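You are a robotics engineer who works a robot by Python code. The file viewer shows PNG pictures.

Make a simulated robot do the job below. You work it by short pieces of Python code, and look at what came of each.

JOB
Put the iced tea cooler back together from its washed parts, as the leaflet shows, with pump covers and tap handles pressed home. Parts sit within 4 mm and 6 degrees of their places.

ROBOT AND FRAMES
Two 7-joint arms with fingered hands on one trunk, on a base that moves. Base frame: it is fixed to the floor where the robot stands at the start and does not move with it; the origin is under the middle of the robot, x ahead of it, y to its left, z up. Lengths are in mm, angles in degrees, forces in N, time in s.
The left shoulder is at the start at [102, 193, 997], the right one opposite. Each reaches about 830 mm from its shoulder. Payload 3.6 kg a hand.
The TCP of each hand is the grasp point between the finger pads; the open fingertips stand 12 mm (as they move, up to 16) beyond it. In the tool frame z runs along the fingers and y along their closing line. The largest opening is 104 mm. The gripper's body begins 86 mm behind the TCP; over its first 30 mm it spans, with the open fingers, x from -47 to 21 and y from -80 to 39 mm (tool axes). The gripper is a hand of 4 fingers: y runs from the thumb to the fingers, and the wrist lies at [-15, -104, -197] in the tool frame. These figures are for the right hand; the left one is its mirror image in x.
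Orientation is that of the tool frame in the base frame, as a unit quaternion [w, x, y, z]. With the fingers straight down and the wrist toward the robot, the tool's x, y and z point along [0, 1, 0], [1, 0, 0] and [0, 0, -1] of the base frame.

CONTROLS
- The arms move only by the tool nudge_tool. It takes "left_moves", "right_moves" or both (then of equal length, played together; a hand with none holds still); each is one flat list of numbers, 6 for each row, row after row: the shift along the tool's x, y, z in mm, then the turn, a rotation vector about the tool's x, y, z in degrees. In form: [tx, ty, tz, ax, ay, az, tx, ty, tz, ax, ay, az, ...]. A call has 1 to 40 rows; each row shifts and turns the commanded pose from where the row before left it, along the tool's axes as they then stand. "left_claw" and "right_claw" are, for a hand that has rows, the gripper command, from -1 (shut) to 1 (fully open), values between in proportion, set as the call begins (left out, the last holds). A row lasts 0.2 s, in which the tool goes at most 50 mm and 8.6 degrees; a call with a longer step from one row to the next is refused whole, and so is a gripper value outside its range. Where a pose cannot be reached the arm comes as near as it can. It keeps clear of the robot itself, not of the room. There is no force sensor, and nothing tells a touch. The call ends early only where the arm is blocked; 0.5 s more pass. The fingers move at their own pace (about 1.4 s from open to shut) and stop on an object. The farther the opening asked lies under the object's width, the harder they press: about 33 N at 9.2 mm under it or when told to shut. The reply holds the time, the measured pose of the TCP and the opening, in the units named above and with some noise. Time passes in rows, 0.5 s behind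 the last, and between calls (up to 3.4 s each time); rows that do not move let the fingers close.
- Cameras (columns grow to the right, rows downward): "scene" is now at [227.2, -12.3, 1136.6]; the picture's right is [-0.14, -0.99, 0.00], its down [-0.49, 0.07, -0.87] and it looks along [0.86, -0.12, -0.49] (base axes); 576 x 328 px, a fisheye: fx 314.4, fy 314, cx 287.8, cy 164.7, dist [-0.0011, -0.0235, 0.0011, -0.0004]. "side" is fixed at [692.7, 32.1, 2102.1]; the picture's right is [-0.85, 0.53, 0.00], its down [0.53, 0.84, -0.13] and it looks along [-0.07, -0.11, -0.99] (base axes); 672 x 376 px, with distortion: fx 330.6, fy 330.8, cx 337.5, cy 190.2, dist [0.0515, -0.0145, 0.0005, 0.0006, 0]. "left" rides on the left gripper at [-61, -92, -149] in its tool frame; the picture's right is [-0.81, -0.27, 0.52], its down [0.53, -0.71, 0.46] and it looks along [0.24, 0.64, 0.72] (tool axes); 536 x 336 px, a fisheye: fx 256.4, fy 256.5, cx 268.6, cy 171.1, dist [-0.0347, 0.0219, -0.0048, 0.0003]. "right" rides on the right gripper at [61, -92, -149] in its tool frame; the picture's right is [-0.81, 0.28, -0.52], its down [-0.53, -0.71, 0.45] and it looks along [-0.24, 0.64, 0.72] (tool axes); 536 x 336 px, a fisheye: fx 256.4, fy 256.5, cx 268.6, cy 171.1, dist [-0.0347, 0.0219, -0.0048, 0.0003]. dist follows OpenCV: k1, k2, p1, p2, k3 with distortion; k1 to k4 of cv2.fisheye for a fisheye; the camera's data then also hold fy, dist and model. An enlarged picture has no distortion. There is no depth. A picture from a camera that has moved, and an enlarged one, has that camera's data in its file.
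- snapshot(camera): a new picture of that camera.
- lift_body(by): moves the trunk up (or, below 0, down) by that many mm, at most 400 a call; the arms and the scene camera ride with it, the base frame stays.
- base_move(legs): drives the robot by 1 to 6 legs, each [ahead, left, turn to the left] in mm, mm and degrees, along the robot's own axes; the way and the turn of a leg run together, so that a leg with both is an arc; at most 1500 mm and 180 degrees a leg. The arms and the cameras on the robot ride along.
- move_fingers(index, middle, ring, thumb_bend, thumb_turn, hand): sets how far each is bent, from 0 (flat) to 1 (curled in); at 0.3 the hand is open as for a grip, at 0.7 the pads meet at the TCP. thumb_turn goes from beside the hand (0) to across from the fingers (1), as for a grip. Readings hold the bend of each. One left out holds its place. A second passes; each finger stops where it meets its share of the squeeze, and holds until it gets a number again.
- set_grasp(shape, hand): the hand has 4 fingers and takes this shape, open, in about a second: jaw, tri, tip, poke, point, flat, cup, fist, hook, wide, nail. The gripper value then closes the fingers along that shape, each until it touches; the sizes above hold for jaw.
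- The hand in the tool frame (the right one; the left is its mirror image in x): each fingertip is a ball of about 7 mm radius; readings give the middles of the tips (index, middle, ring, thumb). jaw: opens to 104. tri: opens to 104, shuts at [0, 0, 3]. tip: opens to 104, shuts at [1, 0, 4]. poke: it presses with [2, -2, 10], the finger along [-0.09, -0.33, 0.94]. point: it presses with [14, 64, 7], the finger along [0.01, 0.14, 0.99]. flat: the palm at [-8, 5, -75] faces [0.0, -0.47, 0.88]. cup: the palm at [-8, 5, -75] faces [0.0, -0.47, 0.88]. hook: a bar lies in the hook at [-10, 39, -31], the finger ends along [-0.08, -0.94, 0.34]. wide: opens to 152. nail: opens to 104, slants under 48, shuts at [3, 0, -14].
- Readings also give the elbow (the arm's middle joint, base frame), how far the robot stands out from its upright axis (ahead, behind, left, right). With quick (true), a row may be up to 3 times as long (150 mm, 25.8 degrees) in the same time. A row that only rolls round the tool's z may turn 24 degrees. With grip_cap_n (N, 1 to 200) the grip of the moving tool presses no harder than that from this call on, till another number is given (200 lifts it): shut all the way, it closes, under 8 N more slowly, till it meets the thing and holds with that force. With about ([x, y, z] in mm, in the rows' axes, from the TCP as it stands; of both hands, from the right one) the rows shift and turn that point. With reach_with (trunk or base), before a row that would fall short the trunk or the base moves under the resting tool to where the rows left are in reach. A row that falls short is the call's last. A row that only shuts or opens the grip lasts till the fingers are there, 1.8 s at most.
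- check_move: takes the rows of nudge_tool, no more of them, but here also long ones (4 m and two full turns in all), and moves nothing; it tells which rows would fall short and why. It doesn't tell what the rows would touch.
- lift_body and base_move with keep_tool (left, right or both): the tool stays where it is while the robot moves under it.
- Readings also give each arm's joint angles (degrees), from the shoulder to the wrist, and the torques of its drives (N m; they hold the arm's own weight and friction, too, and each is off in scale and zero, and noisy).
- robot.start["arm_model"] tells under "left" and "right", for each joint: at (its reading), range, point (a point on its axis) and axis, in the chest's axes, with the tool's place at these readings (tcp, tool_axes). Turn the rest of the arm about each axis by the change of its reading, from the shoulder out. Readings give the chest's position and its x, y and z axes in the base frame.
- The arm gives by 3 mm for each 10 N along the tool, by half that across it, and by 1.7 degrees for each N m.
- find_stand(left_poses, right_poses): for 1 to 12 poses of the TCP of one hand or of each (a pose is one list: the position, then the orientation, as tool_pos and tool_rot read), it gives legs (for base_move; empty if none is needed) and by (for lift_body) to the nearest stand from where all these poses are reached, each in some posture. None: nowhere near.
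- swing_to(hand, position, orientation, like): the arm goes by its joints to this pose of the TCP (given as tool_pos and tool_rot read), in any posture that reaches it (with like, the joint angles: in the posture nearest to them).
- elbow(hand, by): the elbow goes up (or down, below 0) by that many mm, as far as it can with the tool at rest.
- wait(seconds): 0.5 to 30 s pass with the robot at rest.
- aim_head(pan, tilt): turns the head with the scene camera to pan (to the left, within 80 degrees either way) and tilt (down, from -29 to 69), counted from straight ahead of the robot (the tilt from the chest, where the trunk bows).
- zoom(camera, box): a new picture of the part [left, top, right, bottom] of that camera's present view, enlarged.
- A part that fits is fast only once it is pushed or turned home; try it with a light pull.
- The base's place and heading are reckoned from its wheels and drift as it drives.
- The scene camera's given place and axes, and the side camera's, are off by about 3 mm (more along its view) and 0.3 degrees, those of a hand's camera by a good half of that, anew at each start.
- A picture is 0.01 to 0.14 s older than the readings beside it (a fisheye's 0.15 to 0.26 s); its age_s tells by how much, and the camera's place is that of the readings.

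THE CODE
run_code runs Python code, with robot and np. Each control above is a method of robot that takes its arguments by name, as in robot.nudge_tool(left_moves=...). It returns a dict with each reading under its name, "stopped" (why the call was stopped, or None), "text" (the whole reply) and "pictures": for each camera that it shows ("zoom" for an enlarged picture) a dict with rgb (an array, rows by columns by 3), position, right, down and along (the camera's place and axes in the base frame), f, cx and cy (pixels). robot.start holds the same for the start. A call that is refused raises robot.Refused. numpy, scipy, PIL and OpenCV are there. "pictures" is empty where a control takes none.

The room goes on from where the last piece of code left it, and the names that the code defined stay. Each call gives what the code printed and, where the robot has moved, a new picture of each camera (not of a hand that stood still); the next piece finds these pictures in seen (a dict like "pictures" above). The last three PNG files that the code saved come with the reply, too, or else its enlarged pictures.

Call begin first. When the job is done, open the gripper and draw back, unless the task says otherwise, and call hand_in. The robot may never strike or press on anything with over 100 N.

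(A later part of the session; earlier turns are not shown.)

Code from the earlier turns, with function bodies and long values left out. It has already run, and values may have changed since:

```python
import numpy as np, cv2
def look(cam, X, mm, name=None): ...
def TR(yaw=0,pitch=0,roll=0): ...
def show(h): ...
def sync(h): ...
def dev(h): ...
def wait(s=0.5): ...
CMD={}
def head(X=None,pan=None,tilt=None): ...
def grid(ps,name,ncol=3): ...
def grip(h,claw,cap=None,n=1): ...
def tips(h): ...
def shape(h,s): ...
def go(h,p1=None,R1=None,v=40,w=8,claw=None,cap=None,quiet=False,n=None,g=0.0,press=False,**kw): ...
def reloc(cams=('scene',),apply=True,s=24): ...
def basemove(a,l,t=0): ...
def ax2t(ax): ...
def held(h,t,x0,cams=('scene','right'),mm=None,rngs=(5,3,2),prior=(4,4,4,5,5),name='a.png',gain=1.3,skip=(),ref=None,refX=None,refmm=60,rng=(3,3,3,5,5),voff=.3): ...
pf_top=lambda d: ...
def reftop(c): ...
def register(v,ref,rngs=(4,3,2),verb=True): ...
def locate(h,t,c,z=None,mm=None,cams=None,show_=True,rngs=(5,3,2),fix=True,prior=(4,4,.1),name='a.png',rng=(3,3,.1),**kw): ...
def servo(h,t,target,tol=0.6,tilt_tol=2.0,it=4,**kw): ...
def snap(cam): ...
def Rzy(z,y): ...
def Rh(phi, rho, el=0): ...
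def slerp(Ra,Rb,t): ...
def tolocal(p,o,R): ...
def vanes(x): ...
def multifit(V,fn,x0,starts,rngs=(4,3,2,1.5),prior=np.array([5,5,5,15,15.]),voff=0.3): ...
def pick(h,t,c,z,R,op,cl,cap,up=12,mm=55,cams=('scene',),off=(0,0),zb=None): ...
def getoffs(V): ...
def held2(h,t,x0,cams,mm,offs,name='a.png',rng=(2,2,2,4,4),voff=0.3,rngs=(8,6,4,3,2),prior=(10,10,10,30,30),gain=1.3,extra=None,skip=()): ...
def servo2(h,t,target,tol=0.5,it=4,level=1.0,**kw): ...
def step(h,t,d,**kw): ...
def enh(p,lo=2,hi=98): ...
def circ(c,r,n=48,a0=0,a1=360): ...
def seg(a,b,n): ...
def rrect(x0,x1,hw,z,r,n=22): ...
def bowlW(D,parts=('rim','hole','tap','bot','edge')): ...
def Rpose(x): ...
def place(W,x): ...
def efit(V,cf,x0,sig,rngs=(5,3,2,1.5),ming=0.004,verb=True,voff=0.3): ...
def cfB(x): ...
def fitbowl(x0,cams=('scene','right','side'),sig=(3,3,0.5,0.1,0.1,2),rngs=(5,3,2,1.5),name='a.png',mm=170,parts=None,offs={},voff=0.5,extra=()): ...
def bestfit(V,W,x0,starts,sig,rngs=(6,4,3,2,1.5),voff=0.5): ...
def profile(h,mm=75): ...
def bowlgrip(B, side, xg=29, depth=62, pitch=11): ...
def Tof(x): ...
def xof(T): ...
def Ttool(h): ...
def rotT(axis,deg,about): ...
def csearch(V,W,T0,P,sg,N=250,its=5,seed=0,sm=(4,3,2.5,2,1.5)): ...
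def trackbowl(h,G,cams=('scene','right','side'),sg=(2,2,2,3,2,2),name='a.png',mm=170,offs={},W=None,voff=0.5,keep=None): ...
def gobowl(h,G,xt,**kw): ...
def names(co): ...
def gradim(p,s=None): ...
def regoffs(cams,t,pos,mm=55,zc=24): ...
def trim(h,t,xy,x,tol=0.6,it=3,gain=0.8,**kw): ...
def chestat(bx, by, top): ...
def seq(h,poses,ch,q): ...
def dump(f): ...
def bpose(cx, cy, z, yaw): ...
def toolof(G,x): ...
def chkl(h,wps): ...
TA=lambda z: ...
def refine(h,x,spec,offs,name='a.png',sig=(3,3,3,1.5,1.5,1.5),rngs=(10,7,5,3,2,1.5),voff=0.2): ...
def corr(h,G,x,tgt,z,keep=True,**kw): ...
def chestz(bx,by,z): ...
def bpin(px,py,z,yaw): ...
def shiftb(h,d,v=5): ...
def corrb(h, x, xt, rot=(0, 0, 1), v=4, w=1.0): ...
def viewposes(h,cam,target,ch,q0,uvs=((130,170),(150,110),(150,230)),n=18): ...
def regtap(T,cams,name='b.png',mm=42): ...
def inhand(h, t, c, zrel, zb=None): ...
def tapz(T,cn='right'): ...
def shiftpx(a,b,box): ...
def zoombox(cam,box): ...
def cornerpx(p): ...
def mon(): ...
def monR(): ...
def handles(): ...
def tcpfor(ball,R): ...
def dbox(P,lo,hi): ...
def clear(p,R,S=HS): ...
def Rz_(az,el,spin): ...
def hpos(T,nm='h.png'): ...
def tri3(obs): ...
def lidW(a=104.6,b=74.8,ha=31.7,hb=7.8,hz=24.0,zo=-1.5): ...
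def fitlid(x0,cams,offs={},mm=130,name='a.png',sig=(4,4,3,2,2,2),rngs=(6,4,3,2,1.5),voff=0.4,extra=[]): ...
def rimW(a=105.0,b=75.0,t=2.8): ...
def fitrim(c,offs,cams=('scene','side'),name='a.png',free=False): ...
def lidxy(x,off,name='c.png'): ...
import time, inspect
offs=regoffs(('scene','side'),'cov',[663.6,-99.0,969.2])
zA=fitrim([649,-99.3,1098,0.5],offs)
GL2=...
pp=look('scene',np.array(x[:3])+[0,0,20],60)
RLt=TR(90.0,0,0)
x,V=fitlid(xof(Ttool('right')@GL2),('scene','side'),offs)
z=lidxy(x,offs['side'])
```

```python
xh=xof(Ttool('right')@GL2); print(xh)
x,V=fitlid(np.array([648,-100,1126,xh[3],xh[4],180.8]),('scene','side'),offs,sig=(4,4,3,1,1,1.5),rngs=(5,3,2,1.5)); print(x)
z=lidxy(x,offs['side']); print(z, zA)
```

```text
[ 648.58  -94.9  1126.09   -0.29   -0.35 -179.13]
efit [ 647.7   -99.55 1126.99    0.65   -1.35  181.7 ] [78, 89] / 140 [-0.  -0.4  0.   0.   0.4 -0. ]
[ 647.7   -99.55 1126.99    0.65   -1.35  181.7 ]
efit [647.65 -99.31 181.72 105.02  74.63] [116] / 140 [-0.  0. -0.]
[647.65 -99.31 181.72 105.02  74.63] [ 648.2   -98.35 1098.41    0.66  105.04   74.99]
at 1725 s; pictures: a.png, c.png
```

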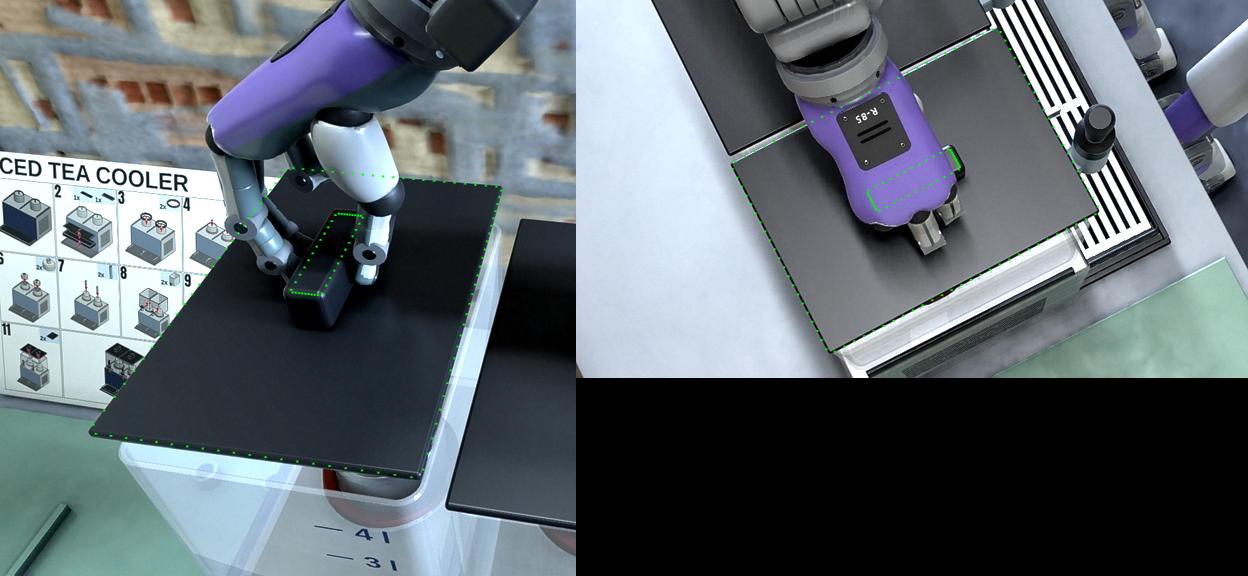

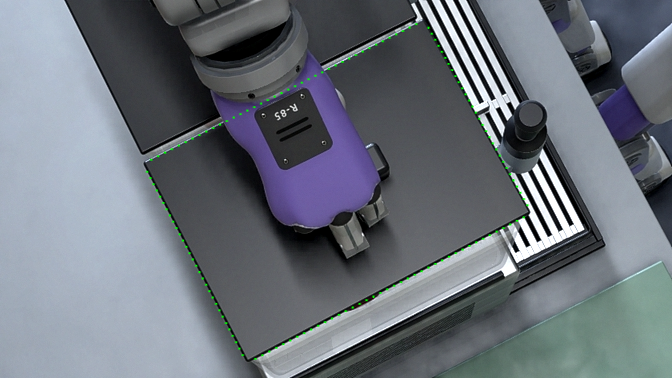

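```python
xm=np.array([647.7,-99.4,1126.8,0.3,-0.9,181.7])
corrb('right',xm,[648.2,-98.35,1116.5,0,0,180.66],rot=(1,1,1))
wait(0.5)
x,V=fitlid(np.array([648.2,-98.4,1116.5,0,0,180.7]),('scene','side'),offs,sig=(4,4,3,1,1,1.5),rngs=(5,3,2,1.5)); print(x)
z=lidxy(x,offs['side']); print(z, zA)
```

```text
right p [ 648.3  -97.5 1132.6] ypr [89.31 -0.07  0.81] w 16.9 elb [ 615. -485. 1290.] q [123, 12, -84, 97, 105, -60, -4]
   dev [-1.  -3.6  1.9] [ 0.38 -0.1   0.35]
efit [ 647.21  -98.86 1116.12    0.      0.45  179.09] [79, 87] / 140 [-0.3 -0.4 -0.   0.3  0.4  0. ]
[ 647.21  -98.86 1116.12    0.      0.45  179.09]
efit [647.23 -98.58 179.22 105.27  74.6 ] [116] / 140 [ 0.  0. -0.]
[647.23 -98.58 179.22 105.27  74.6 ] [ 648.2   -98.35 1098.41    0.66  105.04   74.99]
at 1727 s; pictures: scene, right, side, a.png, c.png
```

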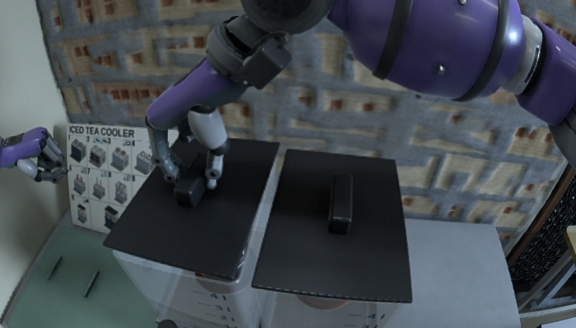

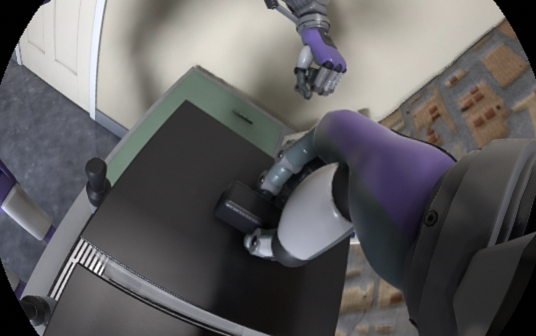

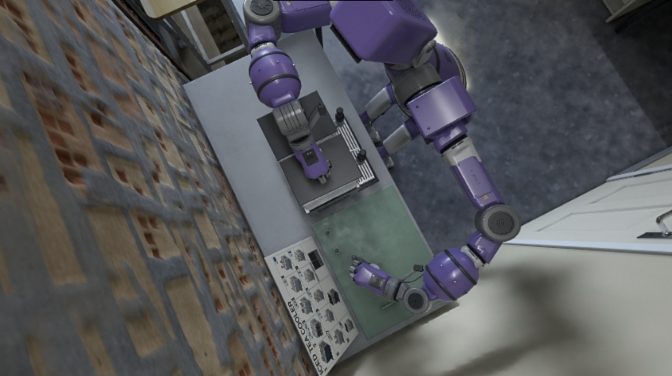

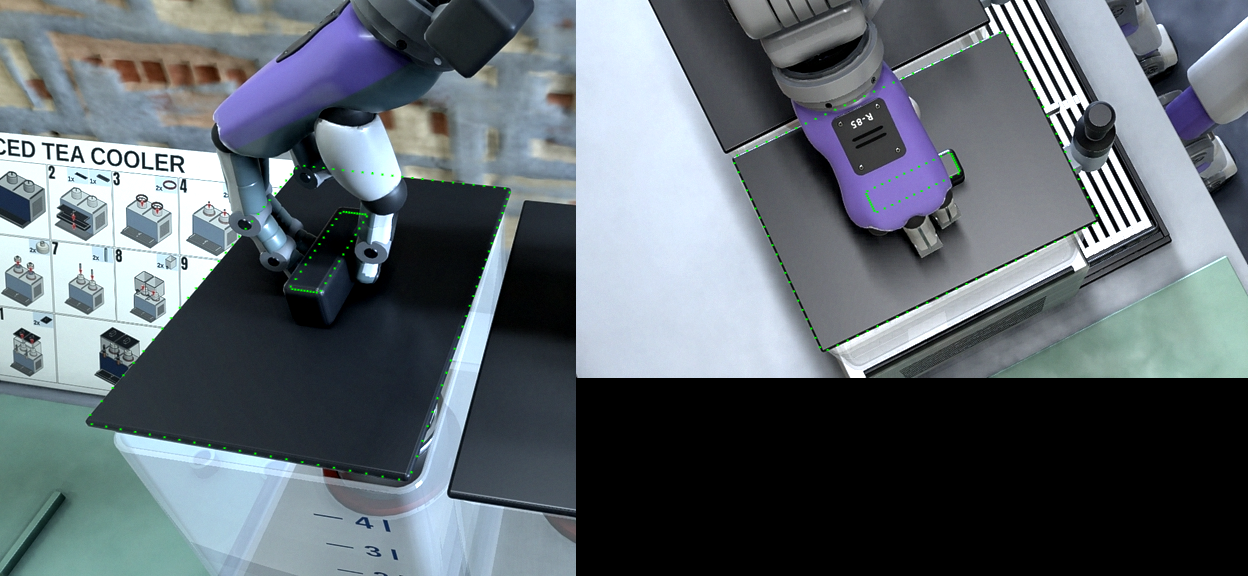

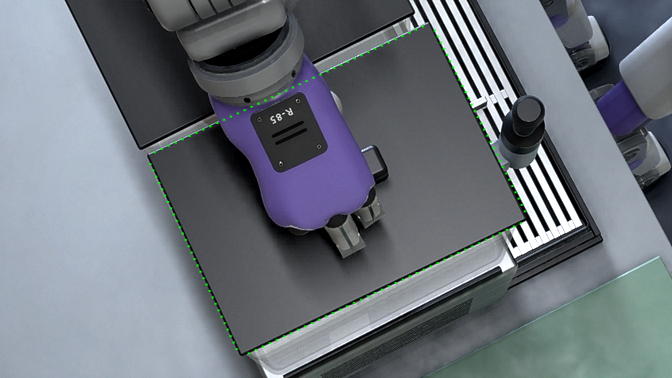

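```python
xm=np.array([647.2,-98.6,1116.1,0,0.3,179.2])
corrb('right',xm,[648.2,-98.35,1116.1,0,0,180.4],rot=(0,0,1))
wait(0.5)
x,V=fitlid(np.array([648.2,-98.4,1116.2,0,0,180.5]),('scene','side'),offs,sig=(4,4,3,1,1,1.5),rngs=(5,3,2,1.5)); print(x)
z=lidxy(x,offs['side']); print(z, zA)
```

```text
right p [ 648.2  -96.7 1132.1] ypr [90.   -0.07  0.92] w 17.1 elb [ 613. -483. 1290.] q [122, 12, -84, 96, 105, -60, -5]
   dev [-2.1 -3.1  1.4] [ 0.38  0.02 -0.16]
efit [ 648.45  -97.81 1115.8     0.43    0.82  180.95] [64, 88] / 140 [-0.  -0.3  0.1  0.   0.3 -0.1]
[ 648.45  -97.81 1115.8     0.43    0.82  180.95]
efit [648.24 -97.63 181.01 105.02  74.63] [108] / 140 [-0.  0. -0.]
[648.24 -97.63 181.01 105.02  74.63] [ 648.2   -98.35 1098.41    0.66  105.04   74.99]
at 1728 s; pictures: scene, side, a.png, c.png
```

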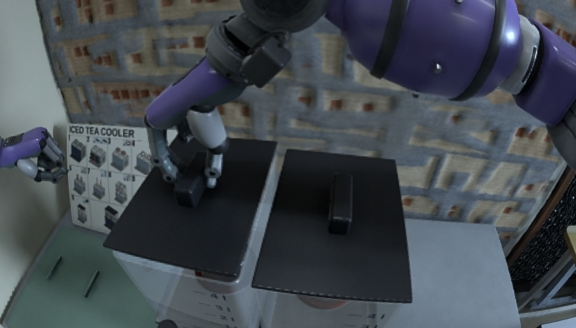

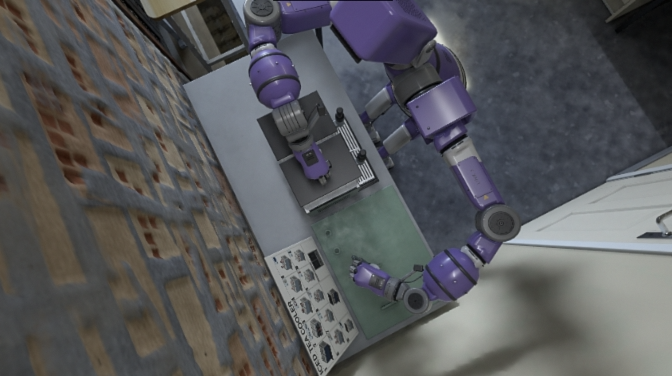

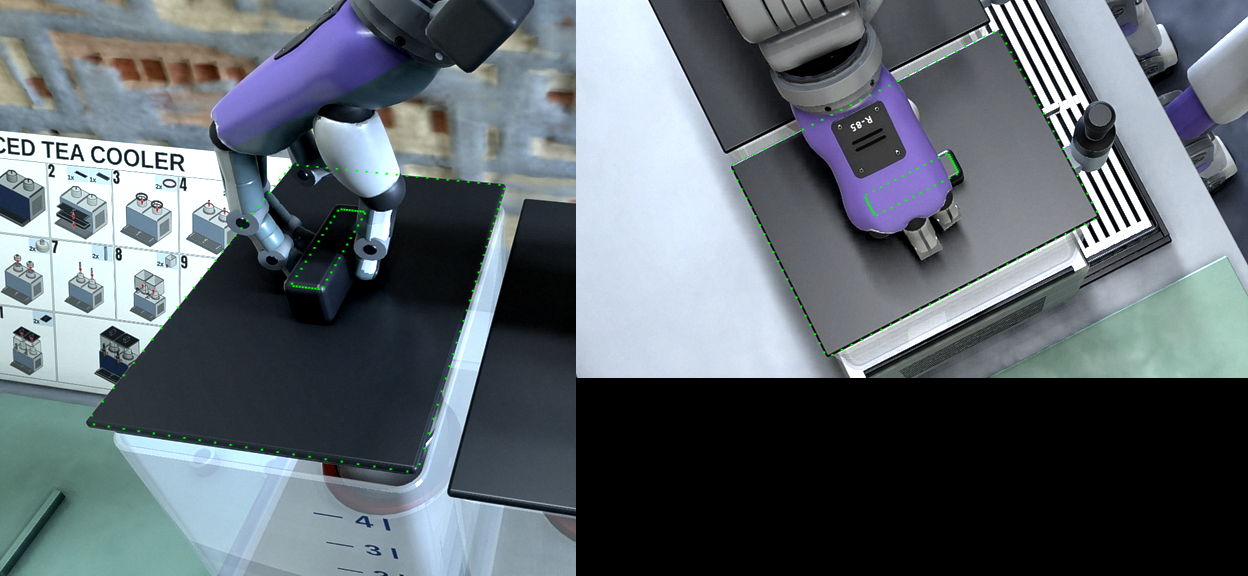

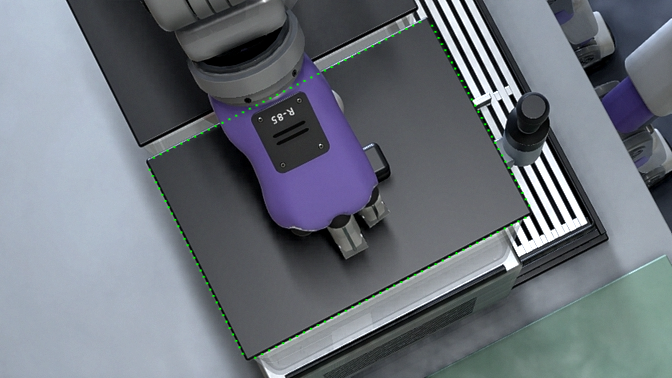

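```python
for d in ([0,-0.6,-2],[0,0,-4],[0,0,-3]):
    p,R=CMD['right']; go('right',p+np.array(d),v=1.5,press=True)
wait(0.5)
x,V=fitlid(np.array([648.2,-98.4,1107,0,0,180.8]),('scene','side'),offs,sig=(4,4,3,1,1,1.5),rngs=(5,3,2,1.5)); print(x)
z=lidxy(x,offs['side']); print(z, zA)
```

```text
right p [ 648.4  -96.4 1129.3] ypr [90.   -0.08  0.81] w 17.1 elb [ 615. -485. 1291.] q [122, 12, -84, 96, 105, -60, -5]
   dev [-1.8 -2.2  0.6] [ 0.38 -0.09 -0.16]
right p [ 648.3  -97.7 1126.9] ypr [90.   -0.08  0.81] w 17.1 elb [ 616. -485. 1287.] q [122, 12, -84, 97, 104, -60, -5]
   dev [-1.9 -3.5  2.2] [ 0.38 -0.09 -0.16]
right p [ 649.2  -96.5 1122.9] ypr [90.   -0.08  0.81] w 17.1 elb [ 615. -486. 1283.] q [122, 12, -84, 97, 104, -59, -5]
   dev [-1.  -2.3  1.2] [ 0.38 -0.09 -0.16]
efit [ 648.49  -97.94 1107.17    0.7     0.66  180.88] [75, 97] / 140 [-0.1 -0.2  0.1  0.1  0.2 -0.1]
[ 648.49  -97.94 1107.17    0.7     0.66  180.88]
efit [648.42 -97.88 181.01 104.94  74.72] [116] / 140 [-0.  0. -0.]
[648.42 -97.88 181.01 104.94  74.72] [ 648.2   -98.35 1098.41    0.66  105.04   74.99]
at 1731 s; pictures: scene, right, side, a.png, c.png
```

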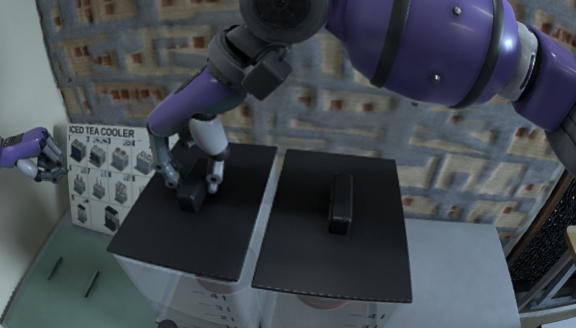

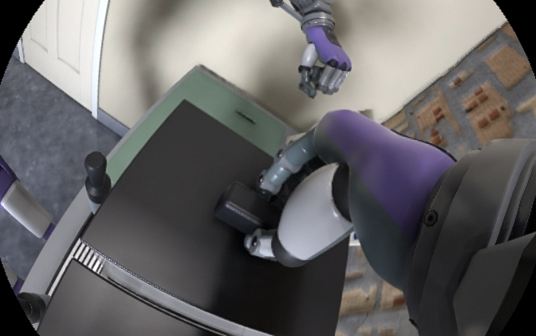

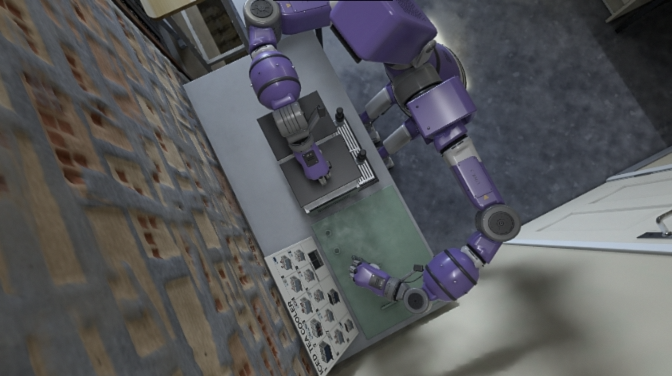

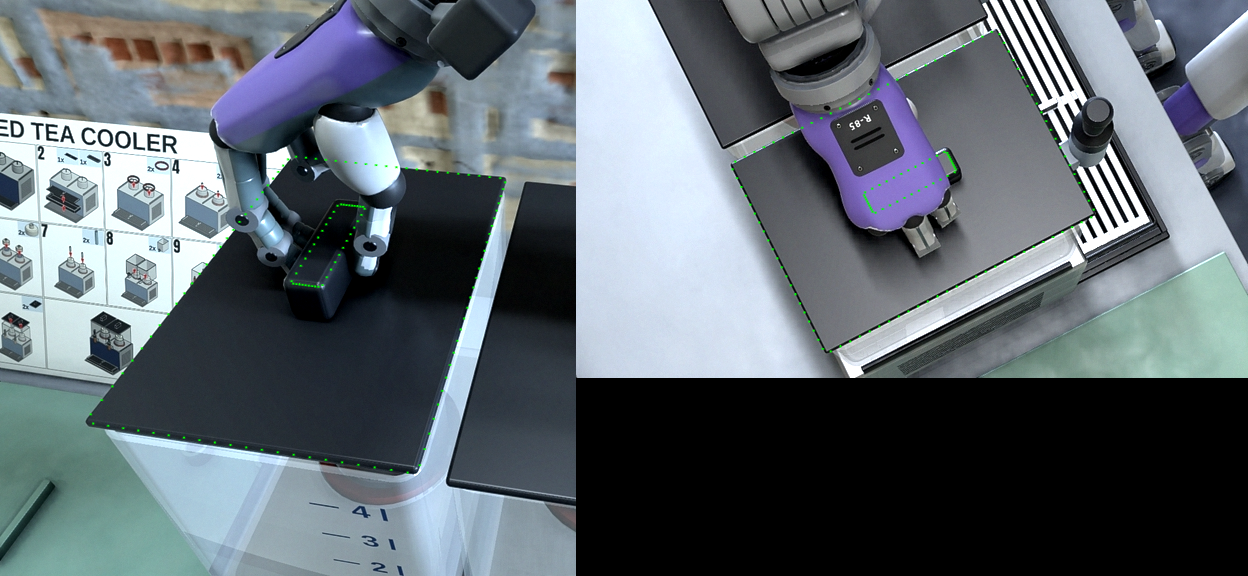

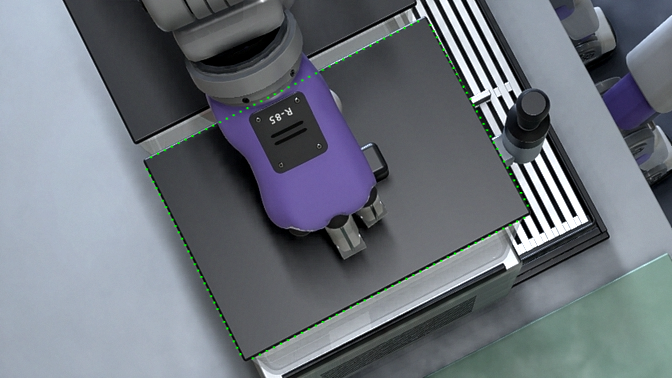

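```python
for d in ([0,-0.3,-3.5],[0,0,-3.5]):
    p,R=CMD['right']; go('right',p+np.array(d),v=1.5,press=True)
wait(0.5)
x,V=fitlid(np.array([648.2,-98.4,1104,0,0,180.8]),('scene','side'),offs,sig=(4,4,3,1,1,1.5),rngs=(5,3,2,1.5)); print(x)
show('right'); print(dev('right'))
```

```text
right p [ 649.1  -96.2 1118.9] ypr [90.   -0.08  0.81] w 17.1 elb [ 615. -485. 1279.] q [121, 12, -85, 97, 104, -59, -5]
   dev [-1.1 -1.7  0.7] [ 0.38 -0.09 -0.16]
right p [ 649.3  -96.4 1118.9] ypr [90.11 -0.19  0.81] w 17.2 elb [ 616. -486. 1282.] q [121, 12, -85, 97, 104, -59, -5]
   dev [-0.9 -1.9  4.2] [ 0.5  -0.08 -0.05]
efit [ 647.97  -97.92 1104.12    0.55   -0.6   180.78] [82, 94] / 140 [-0.5 -0.4  0.1  0.5  0.4 -0.1]
[ 647.97  -97.92 1104.12    0.55   -0.6   180.78]
right p [ 649.3  -96.5 1118.9] ypr [90.11 -0.19  0.81] w 17.3 elb [ 616. -486. 1282.] q [121, 12, -85, 97, 104, -59, -5]
(array([-0.87, -1.99,  4.24]), array([ 0.5 , -0.08, -0.05]))
at 1733 s; pictures: scene, right, side, a.png
```

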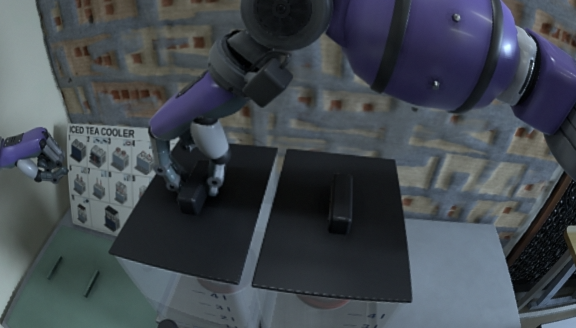

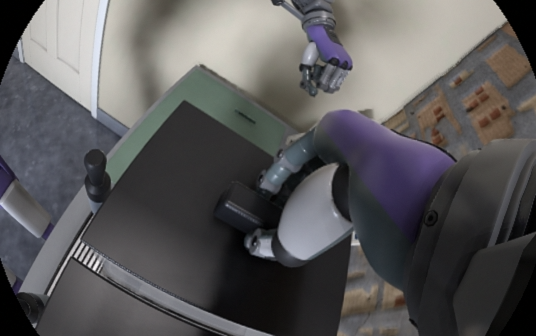

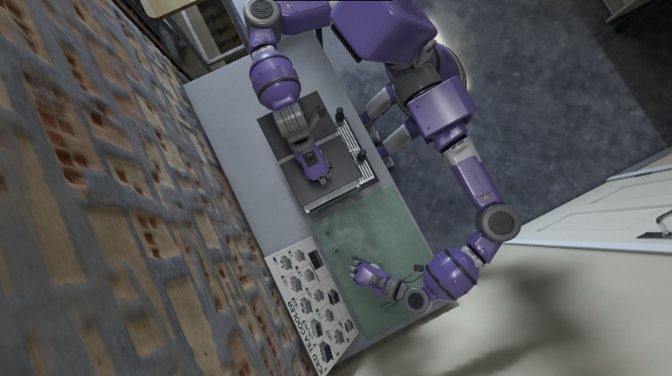

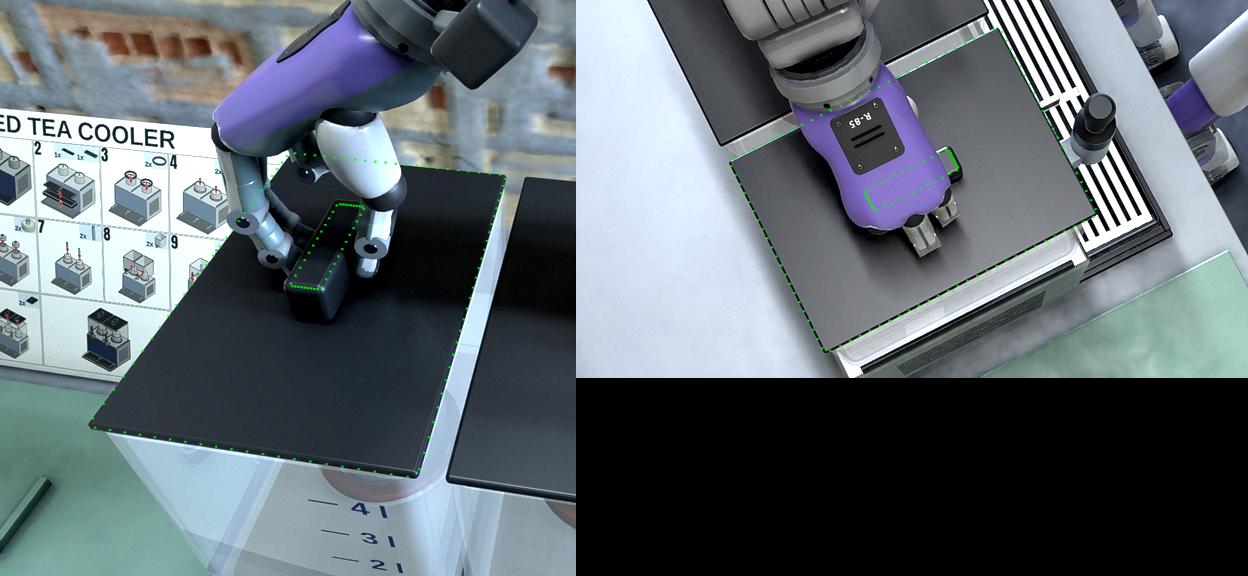

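```python
p,R=CMD['right']; go('right',p+np.array([0,0,-1.0]),v=1.0,press=True)
p,R=CMD['right']; go('right',p+np.array([0,0,4.5]),v=2,press=True)
grip('right',-0.25,None,6); show('right')
p,R=CMD['right']; go('right',p+np.array([0,0,20]),v=6)
p,R=CMD['right']; go('right',p+np.array([0,0,55]),v=20)
wait(0.5)
x,V=fitlid(np.array([648.2,-98.4,1104,0,0,180.8]),('scene','side'),offs,sig=(4,4,3,1,1,1.5),rngs=(5,3,2,1.5)); print(x)
```

```text
right p [ 649.1  -96.5 1118.9] ypr [90.11 -0.31  0.7 ] w 17.3 elb [ 616. -486. 1282.] q [121, 12, -85, 97, 104, -59, -5]
   dev [-1.1 -2.   5.2] [ 0.62 -0.19 -0.05]
right p [ 647.7  -98.  1119.3] ypr [90.12  0.04  0.8 ] w 17.3 elb [ 616. -486. 1282.] q [121, 12, -85, 97, 104, -59, -5]
   dev [-2.5 -3.5  1.1] [ 0.27 -0.1  -0.05]
right p [ 647.7  -98.1 1119.2] ypr [90.12  0.04  0.8 ] w 38.8 elb [ 616. -486. 1282.] q [121, 12, -85, 97, 104, -59, -5]
right p [ 648.   -97.7 1139.6] ypr [90.12  0.04  0.8 ] w 38.8 elb [ 614. -483. 1296.] q [123, 12, -84, 96, 106, -60, -5]
   dev [-2.2 -3.2  1.4] [ 0.27 -0.1  -0.05]
right p [ 648.4  -97.9 1194.8] ypr [90.12  0.04  0.8 ] w 38.8 elb [ 609. -474. 1318.] q [127, 10, -79, 91, 110, -66, -6]
   dev [-1.8 -3.4  1.6] [ 0.27 -0.1  -0.05]
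efit [ 647.96  -98.94 1104.13    0.3    -0.48  180.87] [96, 86] / 140 [-0.6 -0.4  0.1  0.6  0.4 -0.1]
[ 647.96  -98.94 1104.13    0.3    -0.48  180.87]
at 1740 s; pictures: scene, right, side, a.png
```

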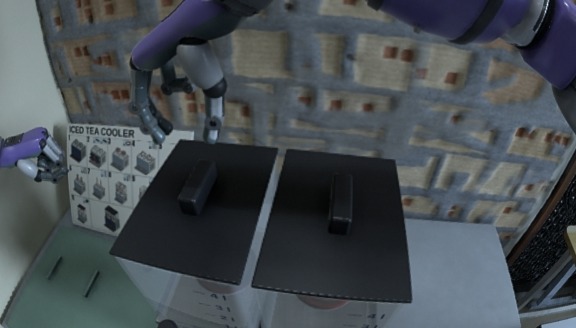

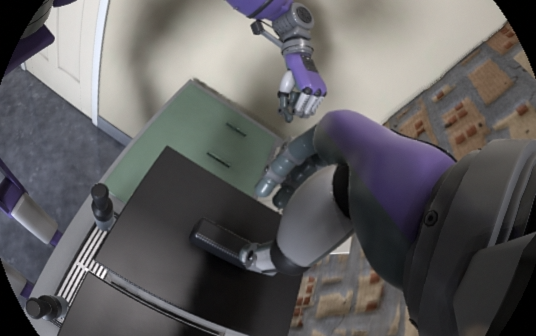

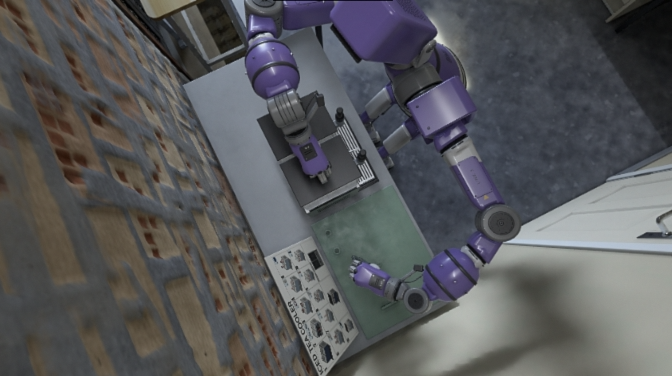

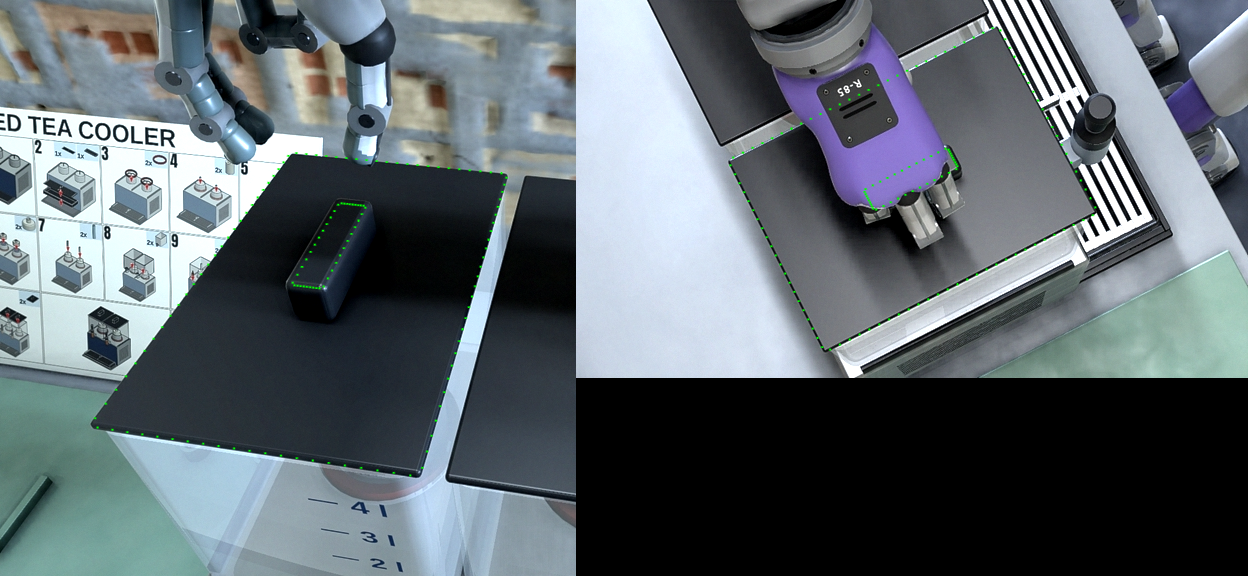

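```python
go('right',[680,-420,1200],RLt,v=30)
go('right',[720,-540,1185],TR(55,0,0),v=25,w=6)
go('right',[720,-580,1100],TR(25,0,0),v=25,w=6)
head(pan=35,tilt=35); wait(0.5)
pp=look('scene',[930,200,830],210); 
grid([enh(pp,1,99)],'a.png')
pp=look('side',[700,200,725],300); 
grid([enh(pp,1,99)],'b.png')
pp=look('scene',[740,180,725],120); 
grid([enh(pp,1,99)],'c.png')
```

```text
right p [ 678.6 -424.  1200.1] ypr [90.11 -0.57  0.03] w 39.1 elb [ 496. -696. 1266.] q [119, 57, -68, 101, 125, -87, -38]
   dev [-1.4 -4.   0.1] [0.57 0.03 0.11]
right p [ 718.4 -543.1 1182.9] ypr [55.26 -0.18  0.19] w 39.1 elb [ 430. -734. 1256.] q [117, 72, -70, 99, 112, -81, -25]
   dev [-1.6 -3.1 -2.1] [0.25 0.05 0.26]
right p [ 720.3 -583.  1099. ] ypr [25.29 -0.6   0.14] w 39.1 elb [ 369. -756. 1234.] q [108, 83, -74, 113, 92, -64, 4]
   dev [ 0.3 -3.  -1. ] [ 0.38 -0.48  0.29]
at 1748 s; pictures: scene, right, side, a.png, b.png, c.png
```

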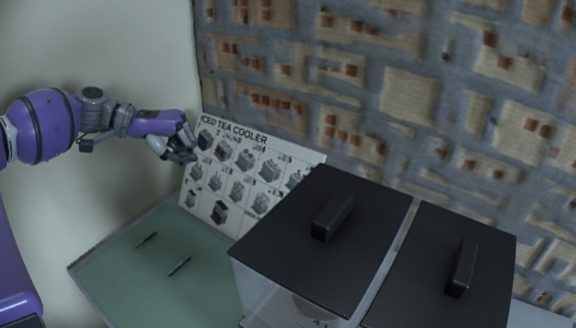

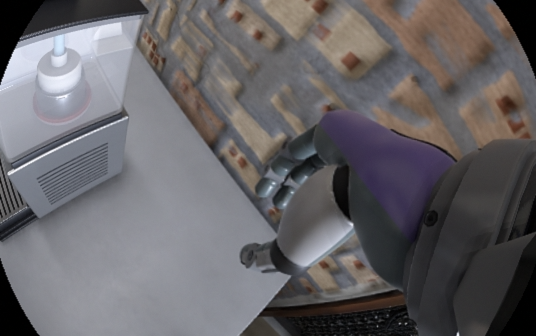

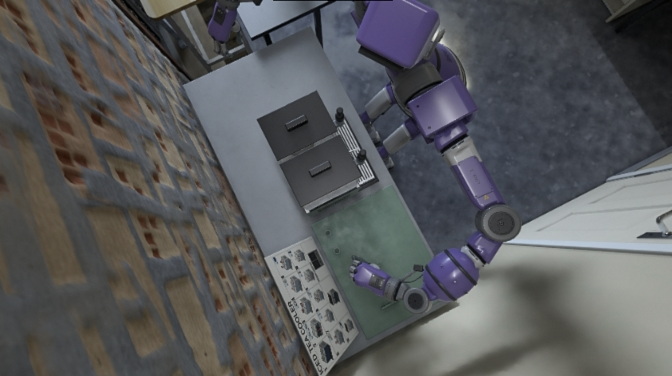

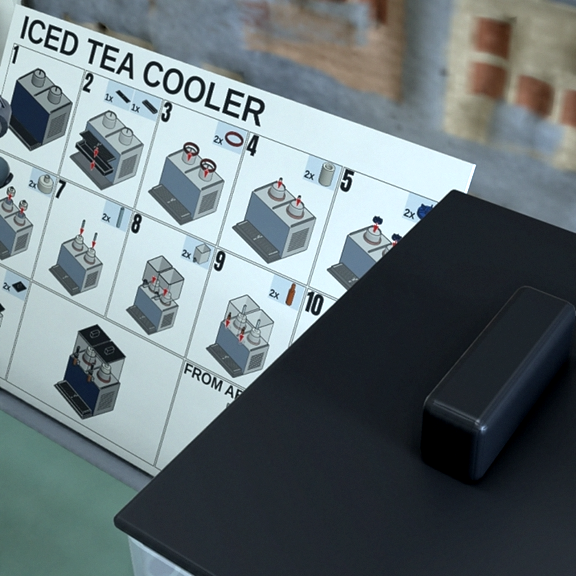

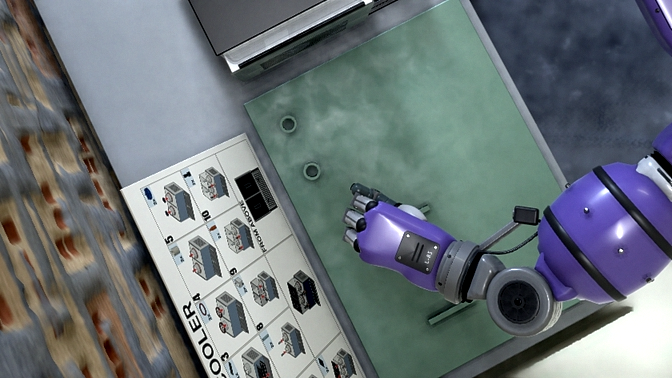

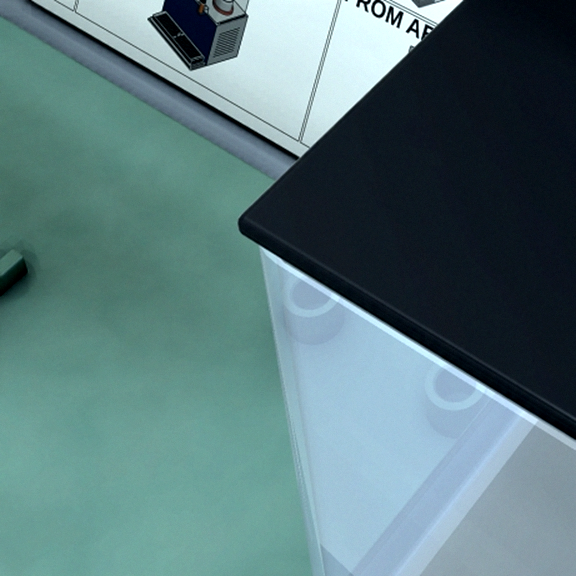

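```python
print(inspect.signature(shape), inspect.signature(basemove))
shape('right','jaw'); shape('left','jaw')
grip('right',1,200,3); grip('left',1,200,3)
basemove(-200,0,0)
head(pan=25,tilt=30); wait(0.5); print(reloc()); sync('left'); sync('right')
show('left'); show('right')
head(pan=5,tilt=40); wait(0.5)
```

```text
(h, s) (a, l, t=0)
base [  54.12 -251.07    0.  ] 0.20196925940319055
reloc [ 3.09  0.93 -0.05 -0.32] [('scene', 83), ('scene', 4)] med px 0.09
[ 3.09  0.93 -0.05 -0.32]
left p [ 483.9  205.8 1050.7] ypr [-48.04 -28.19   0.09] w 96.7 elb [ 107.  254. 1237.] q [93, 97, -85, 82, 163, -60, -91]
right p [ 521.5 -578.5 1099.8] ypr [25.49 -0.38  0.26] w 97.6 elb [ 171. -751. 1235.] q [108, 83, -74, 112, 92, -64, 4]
at 1759 s; pictures: scene, right, left, side, 5472_zoom.png, 5475_zoom.png
```

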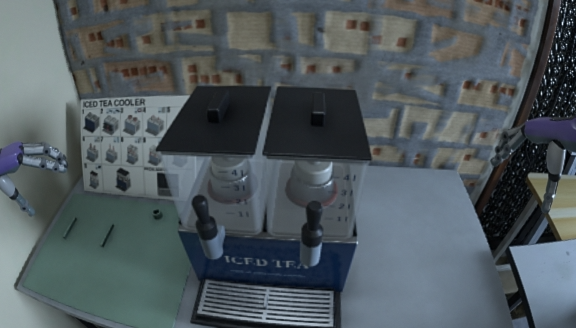

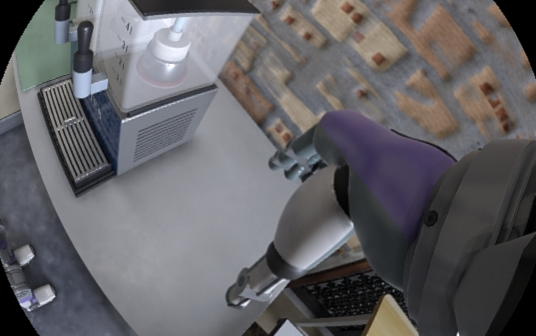

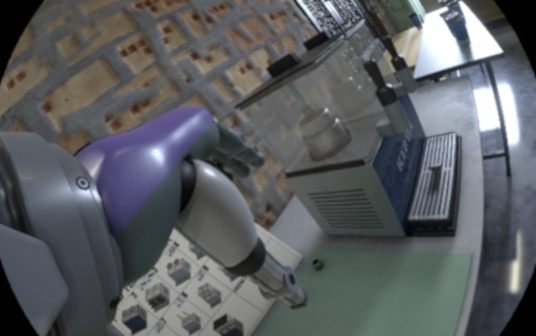

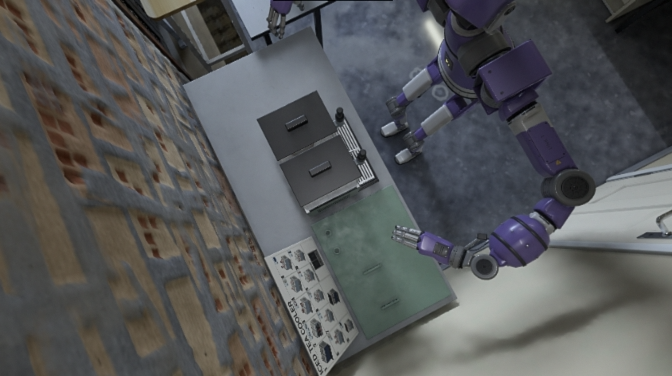

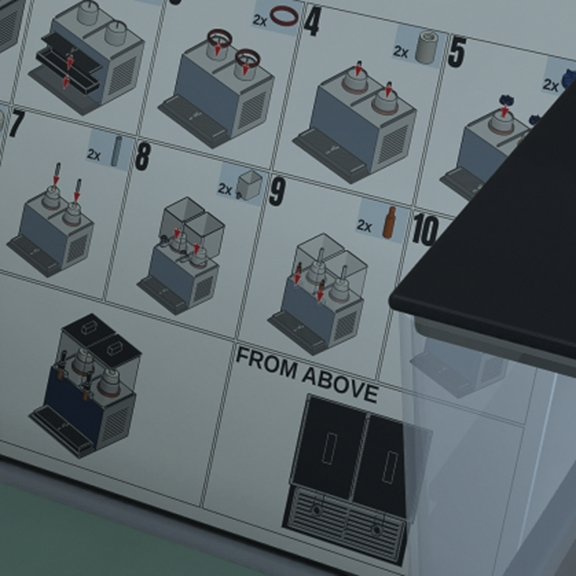

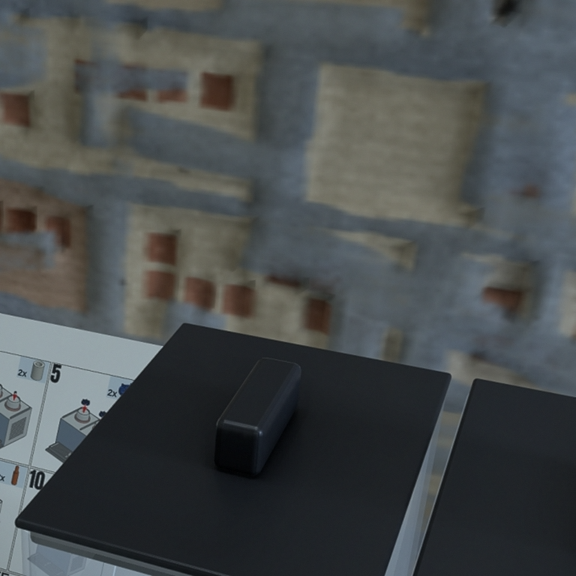

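```python
a=look('scene',[560,-180,960],260)
b=look('side',[600,-180,1000],230)
grid([enh(a,1,99),enh(b,1,99)],'a.png')
c=look('left',[610,-100,1010],170)
d=look('right',[600,-260,1000],170)
grid([enh(c,1,99),enh(d,1,99)],'b.png')
e=look('scene',[500,-100,1000],75)
f=look('scene',[500,-260,1000],75)
grid([enh(e,1,99),enh(f,1,99)],'c.png')
```

```text
at 1763 s; pictures: a.png, b.png, c.png
```

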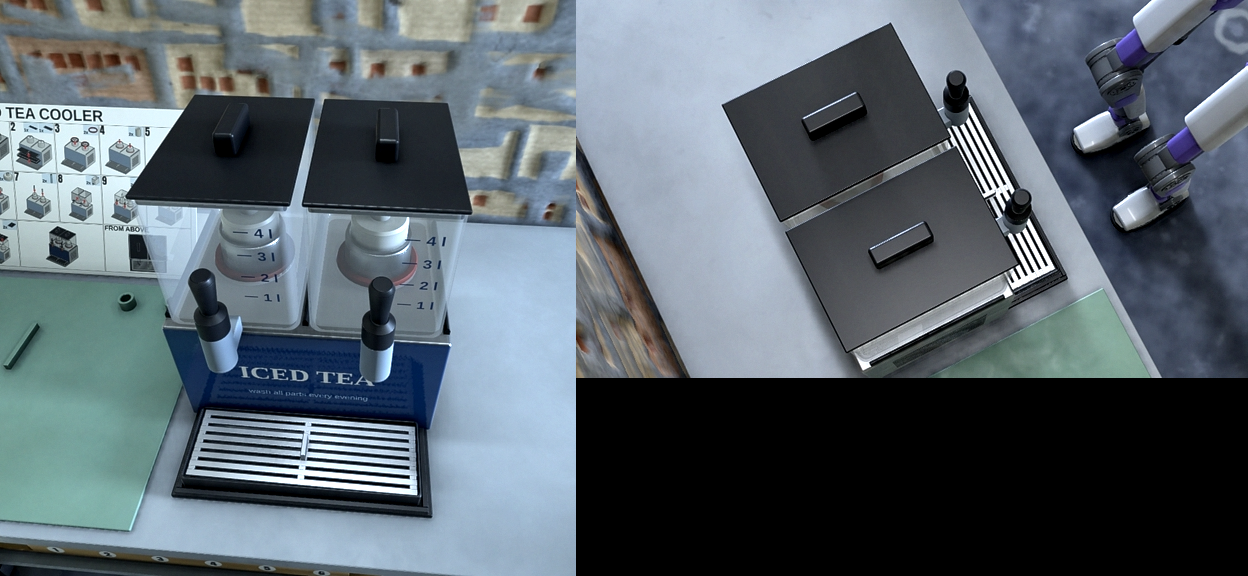

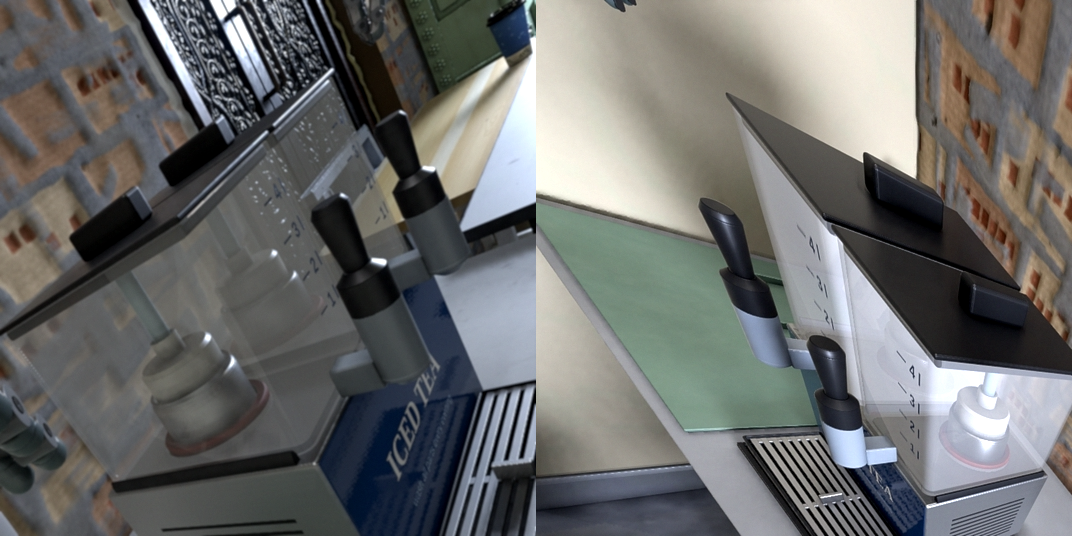

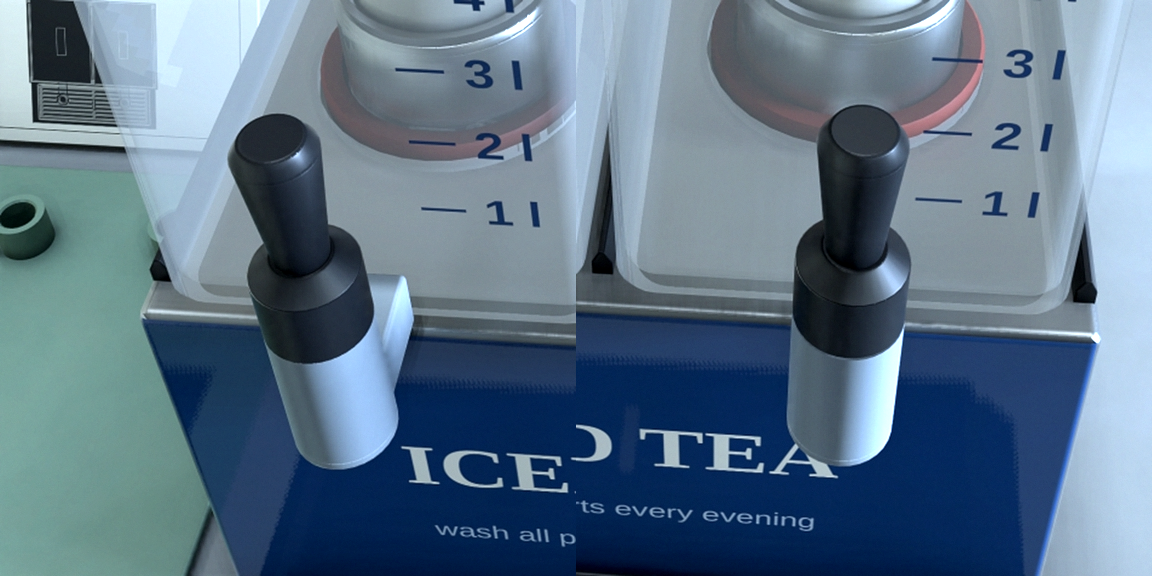

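```python
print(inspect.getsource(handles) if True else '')
offs2={'side':offs['side'],'scene':np.zeros(3)}
for nm,x0 in (('L',[648.2,-98.6,1104,0,0,0.8]),('R',[651,-259.2,1104,0,0,0.7])):
    x,V=fitlid(np.array(x0,float),('scene','side'),offs2,sig=(4,4,3,1,1,1.5),rngs=(5,3,2,1.5),name='a.png' if nm=='L' else 'b.png'); print(nm,x)
    z=lidxy(x,offs['side']); print(nm,z)
```

```text
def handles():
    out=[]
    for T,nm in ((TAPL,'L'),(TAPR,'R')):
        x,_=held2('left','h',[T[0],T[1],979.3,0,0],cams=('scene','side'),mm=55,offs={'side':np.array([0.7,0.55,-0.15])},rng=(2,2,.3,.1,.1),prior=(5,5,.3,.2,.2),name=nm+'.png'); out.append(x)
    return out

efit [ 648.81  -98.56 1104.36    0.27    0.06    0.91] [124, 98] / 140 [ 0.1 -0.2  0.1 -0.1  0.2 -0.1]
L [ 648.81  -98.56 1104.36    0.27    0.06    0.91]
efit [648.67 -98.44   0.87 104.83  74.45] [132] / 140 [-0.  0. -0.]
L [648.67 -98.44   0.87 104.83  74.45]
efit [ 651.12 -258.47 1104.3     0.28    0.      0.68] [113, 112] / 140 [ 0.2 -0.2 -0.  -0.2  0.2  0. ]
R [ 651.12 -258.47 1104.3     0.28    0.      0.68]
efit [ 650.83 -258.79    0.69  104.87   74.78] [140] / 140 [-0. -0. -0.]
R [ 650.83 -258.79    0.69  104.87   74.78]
at 1768 s; pictures: a.png, b.png, c.png
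```

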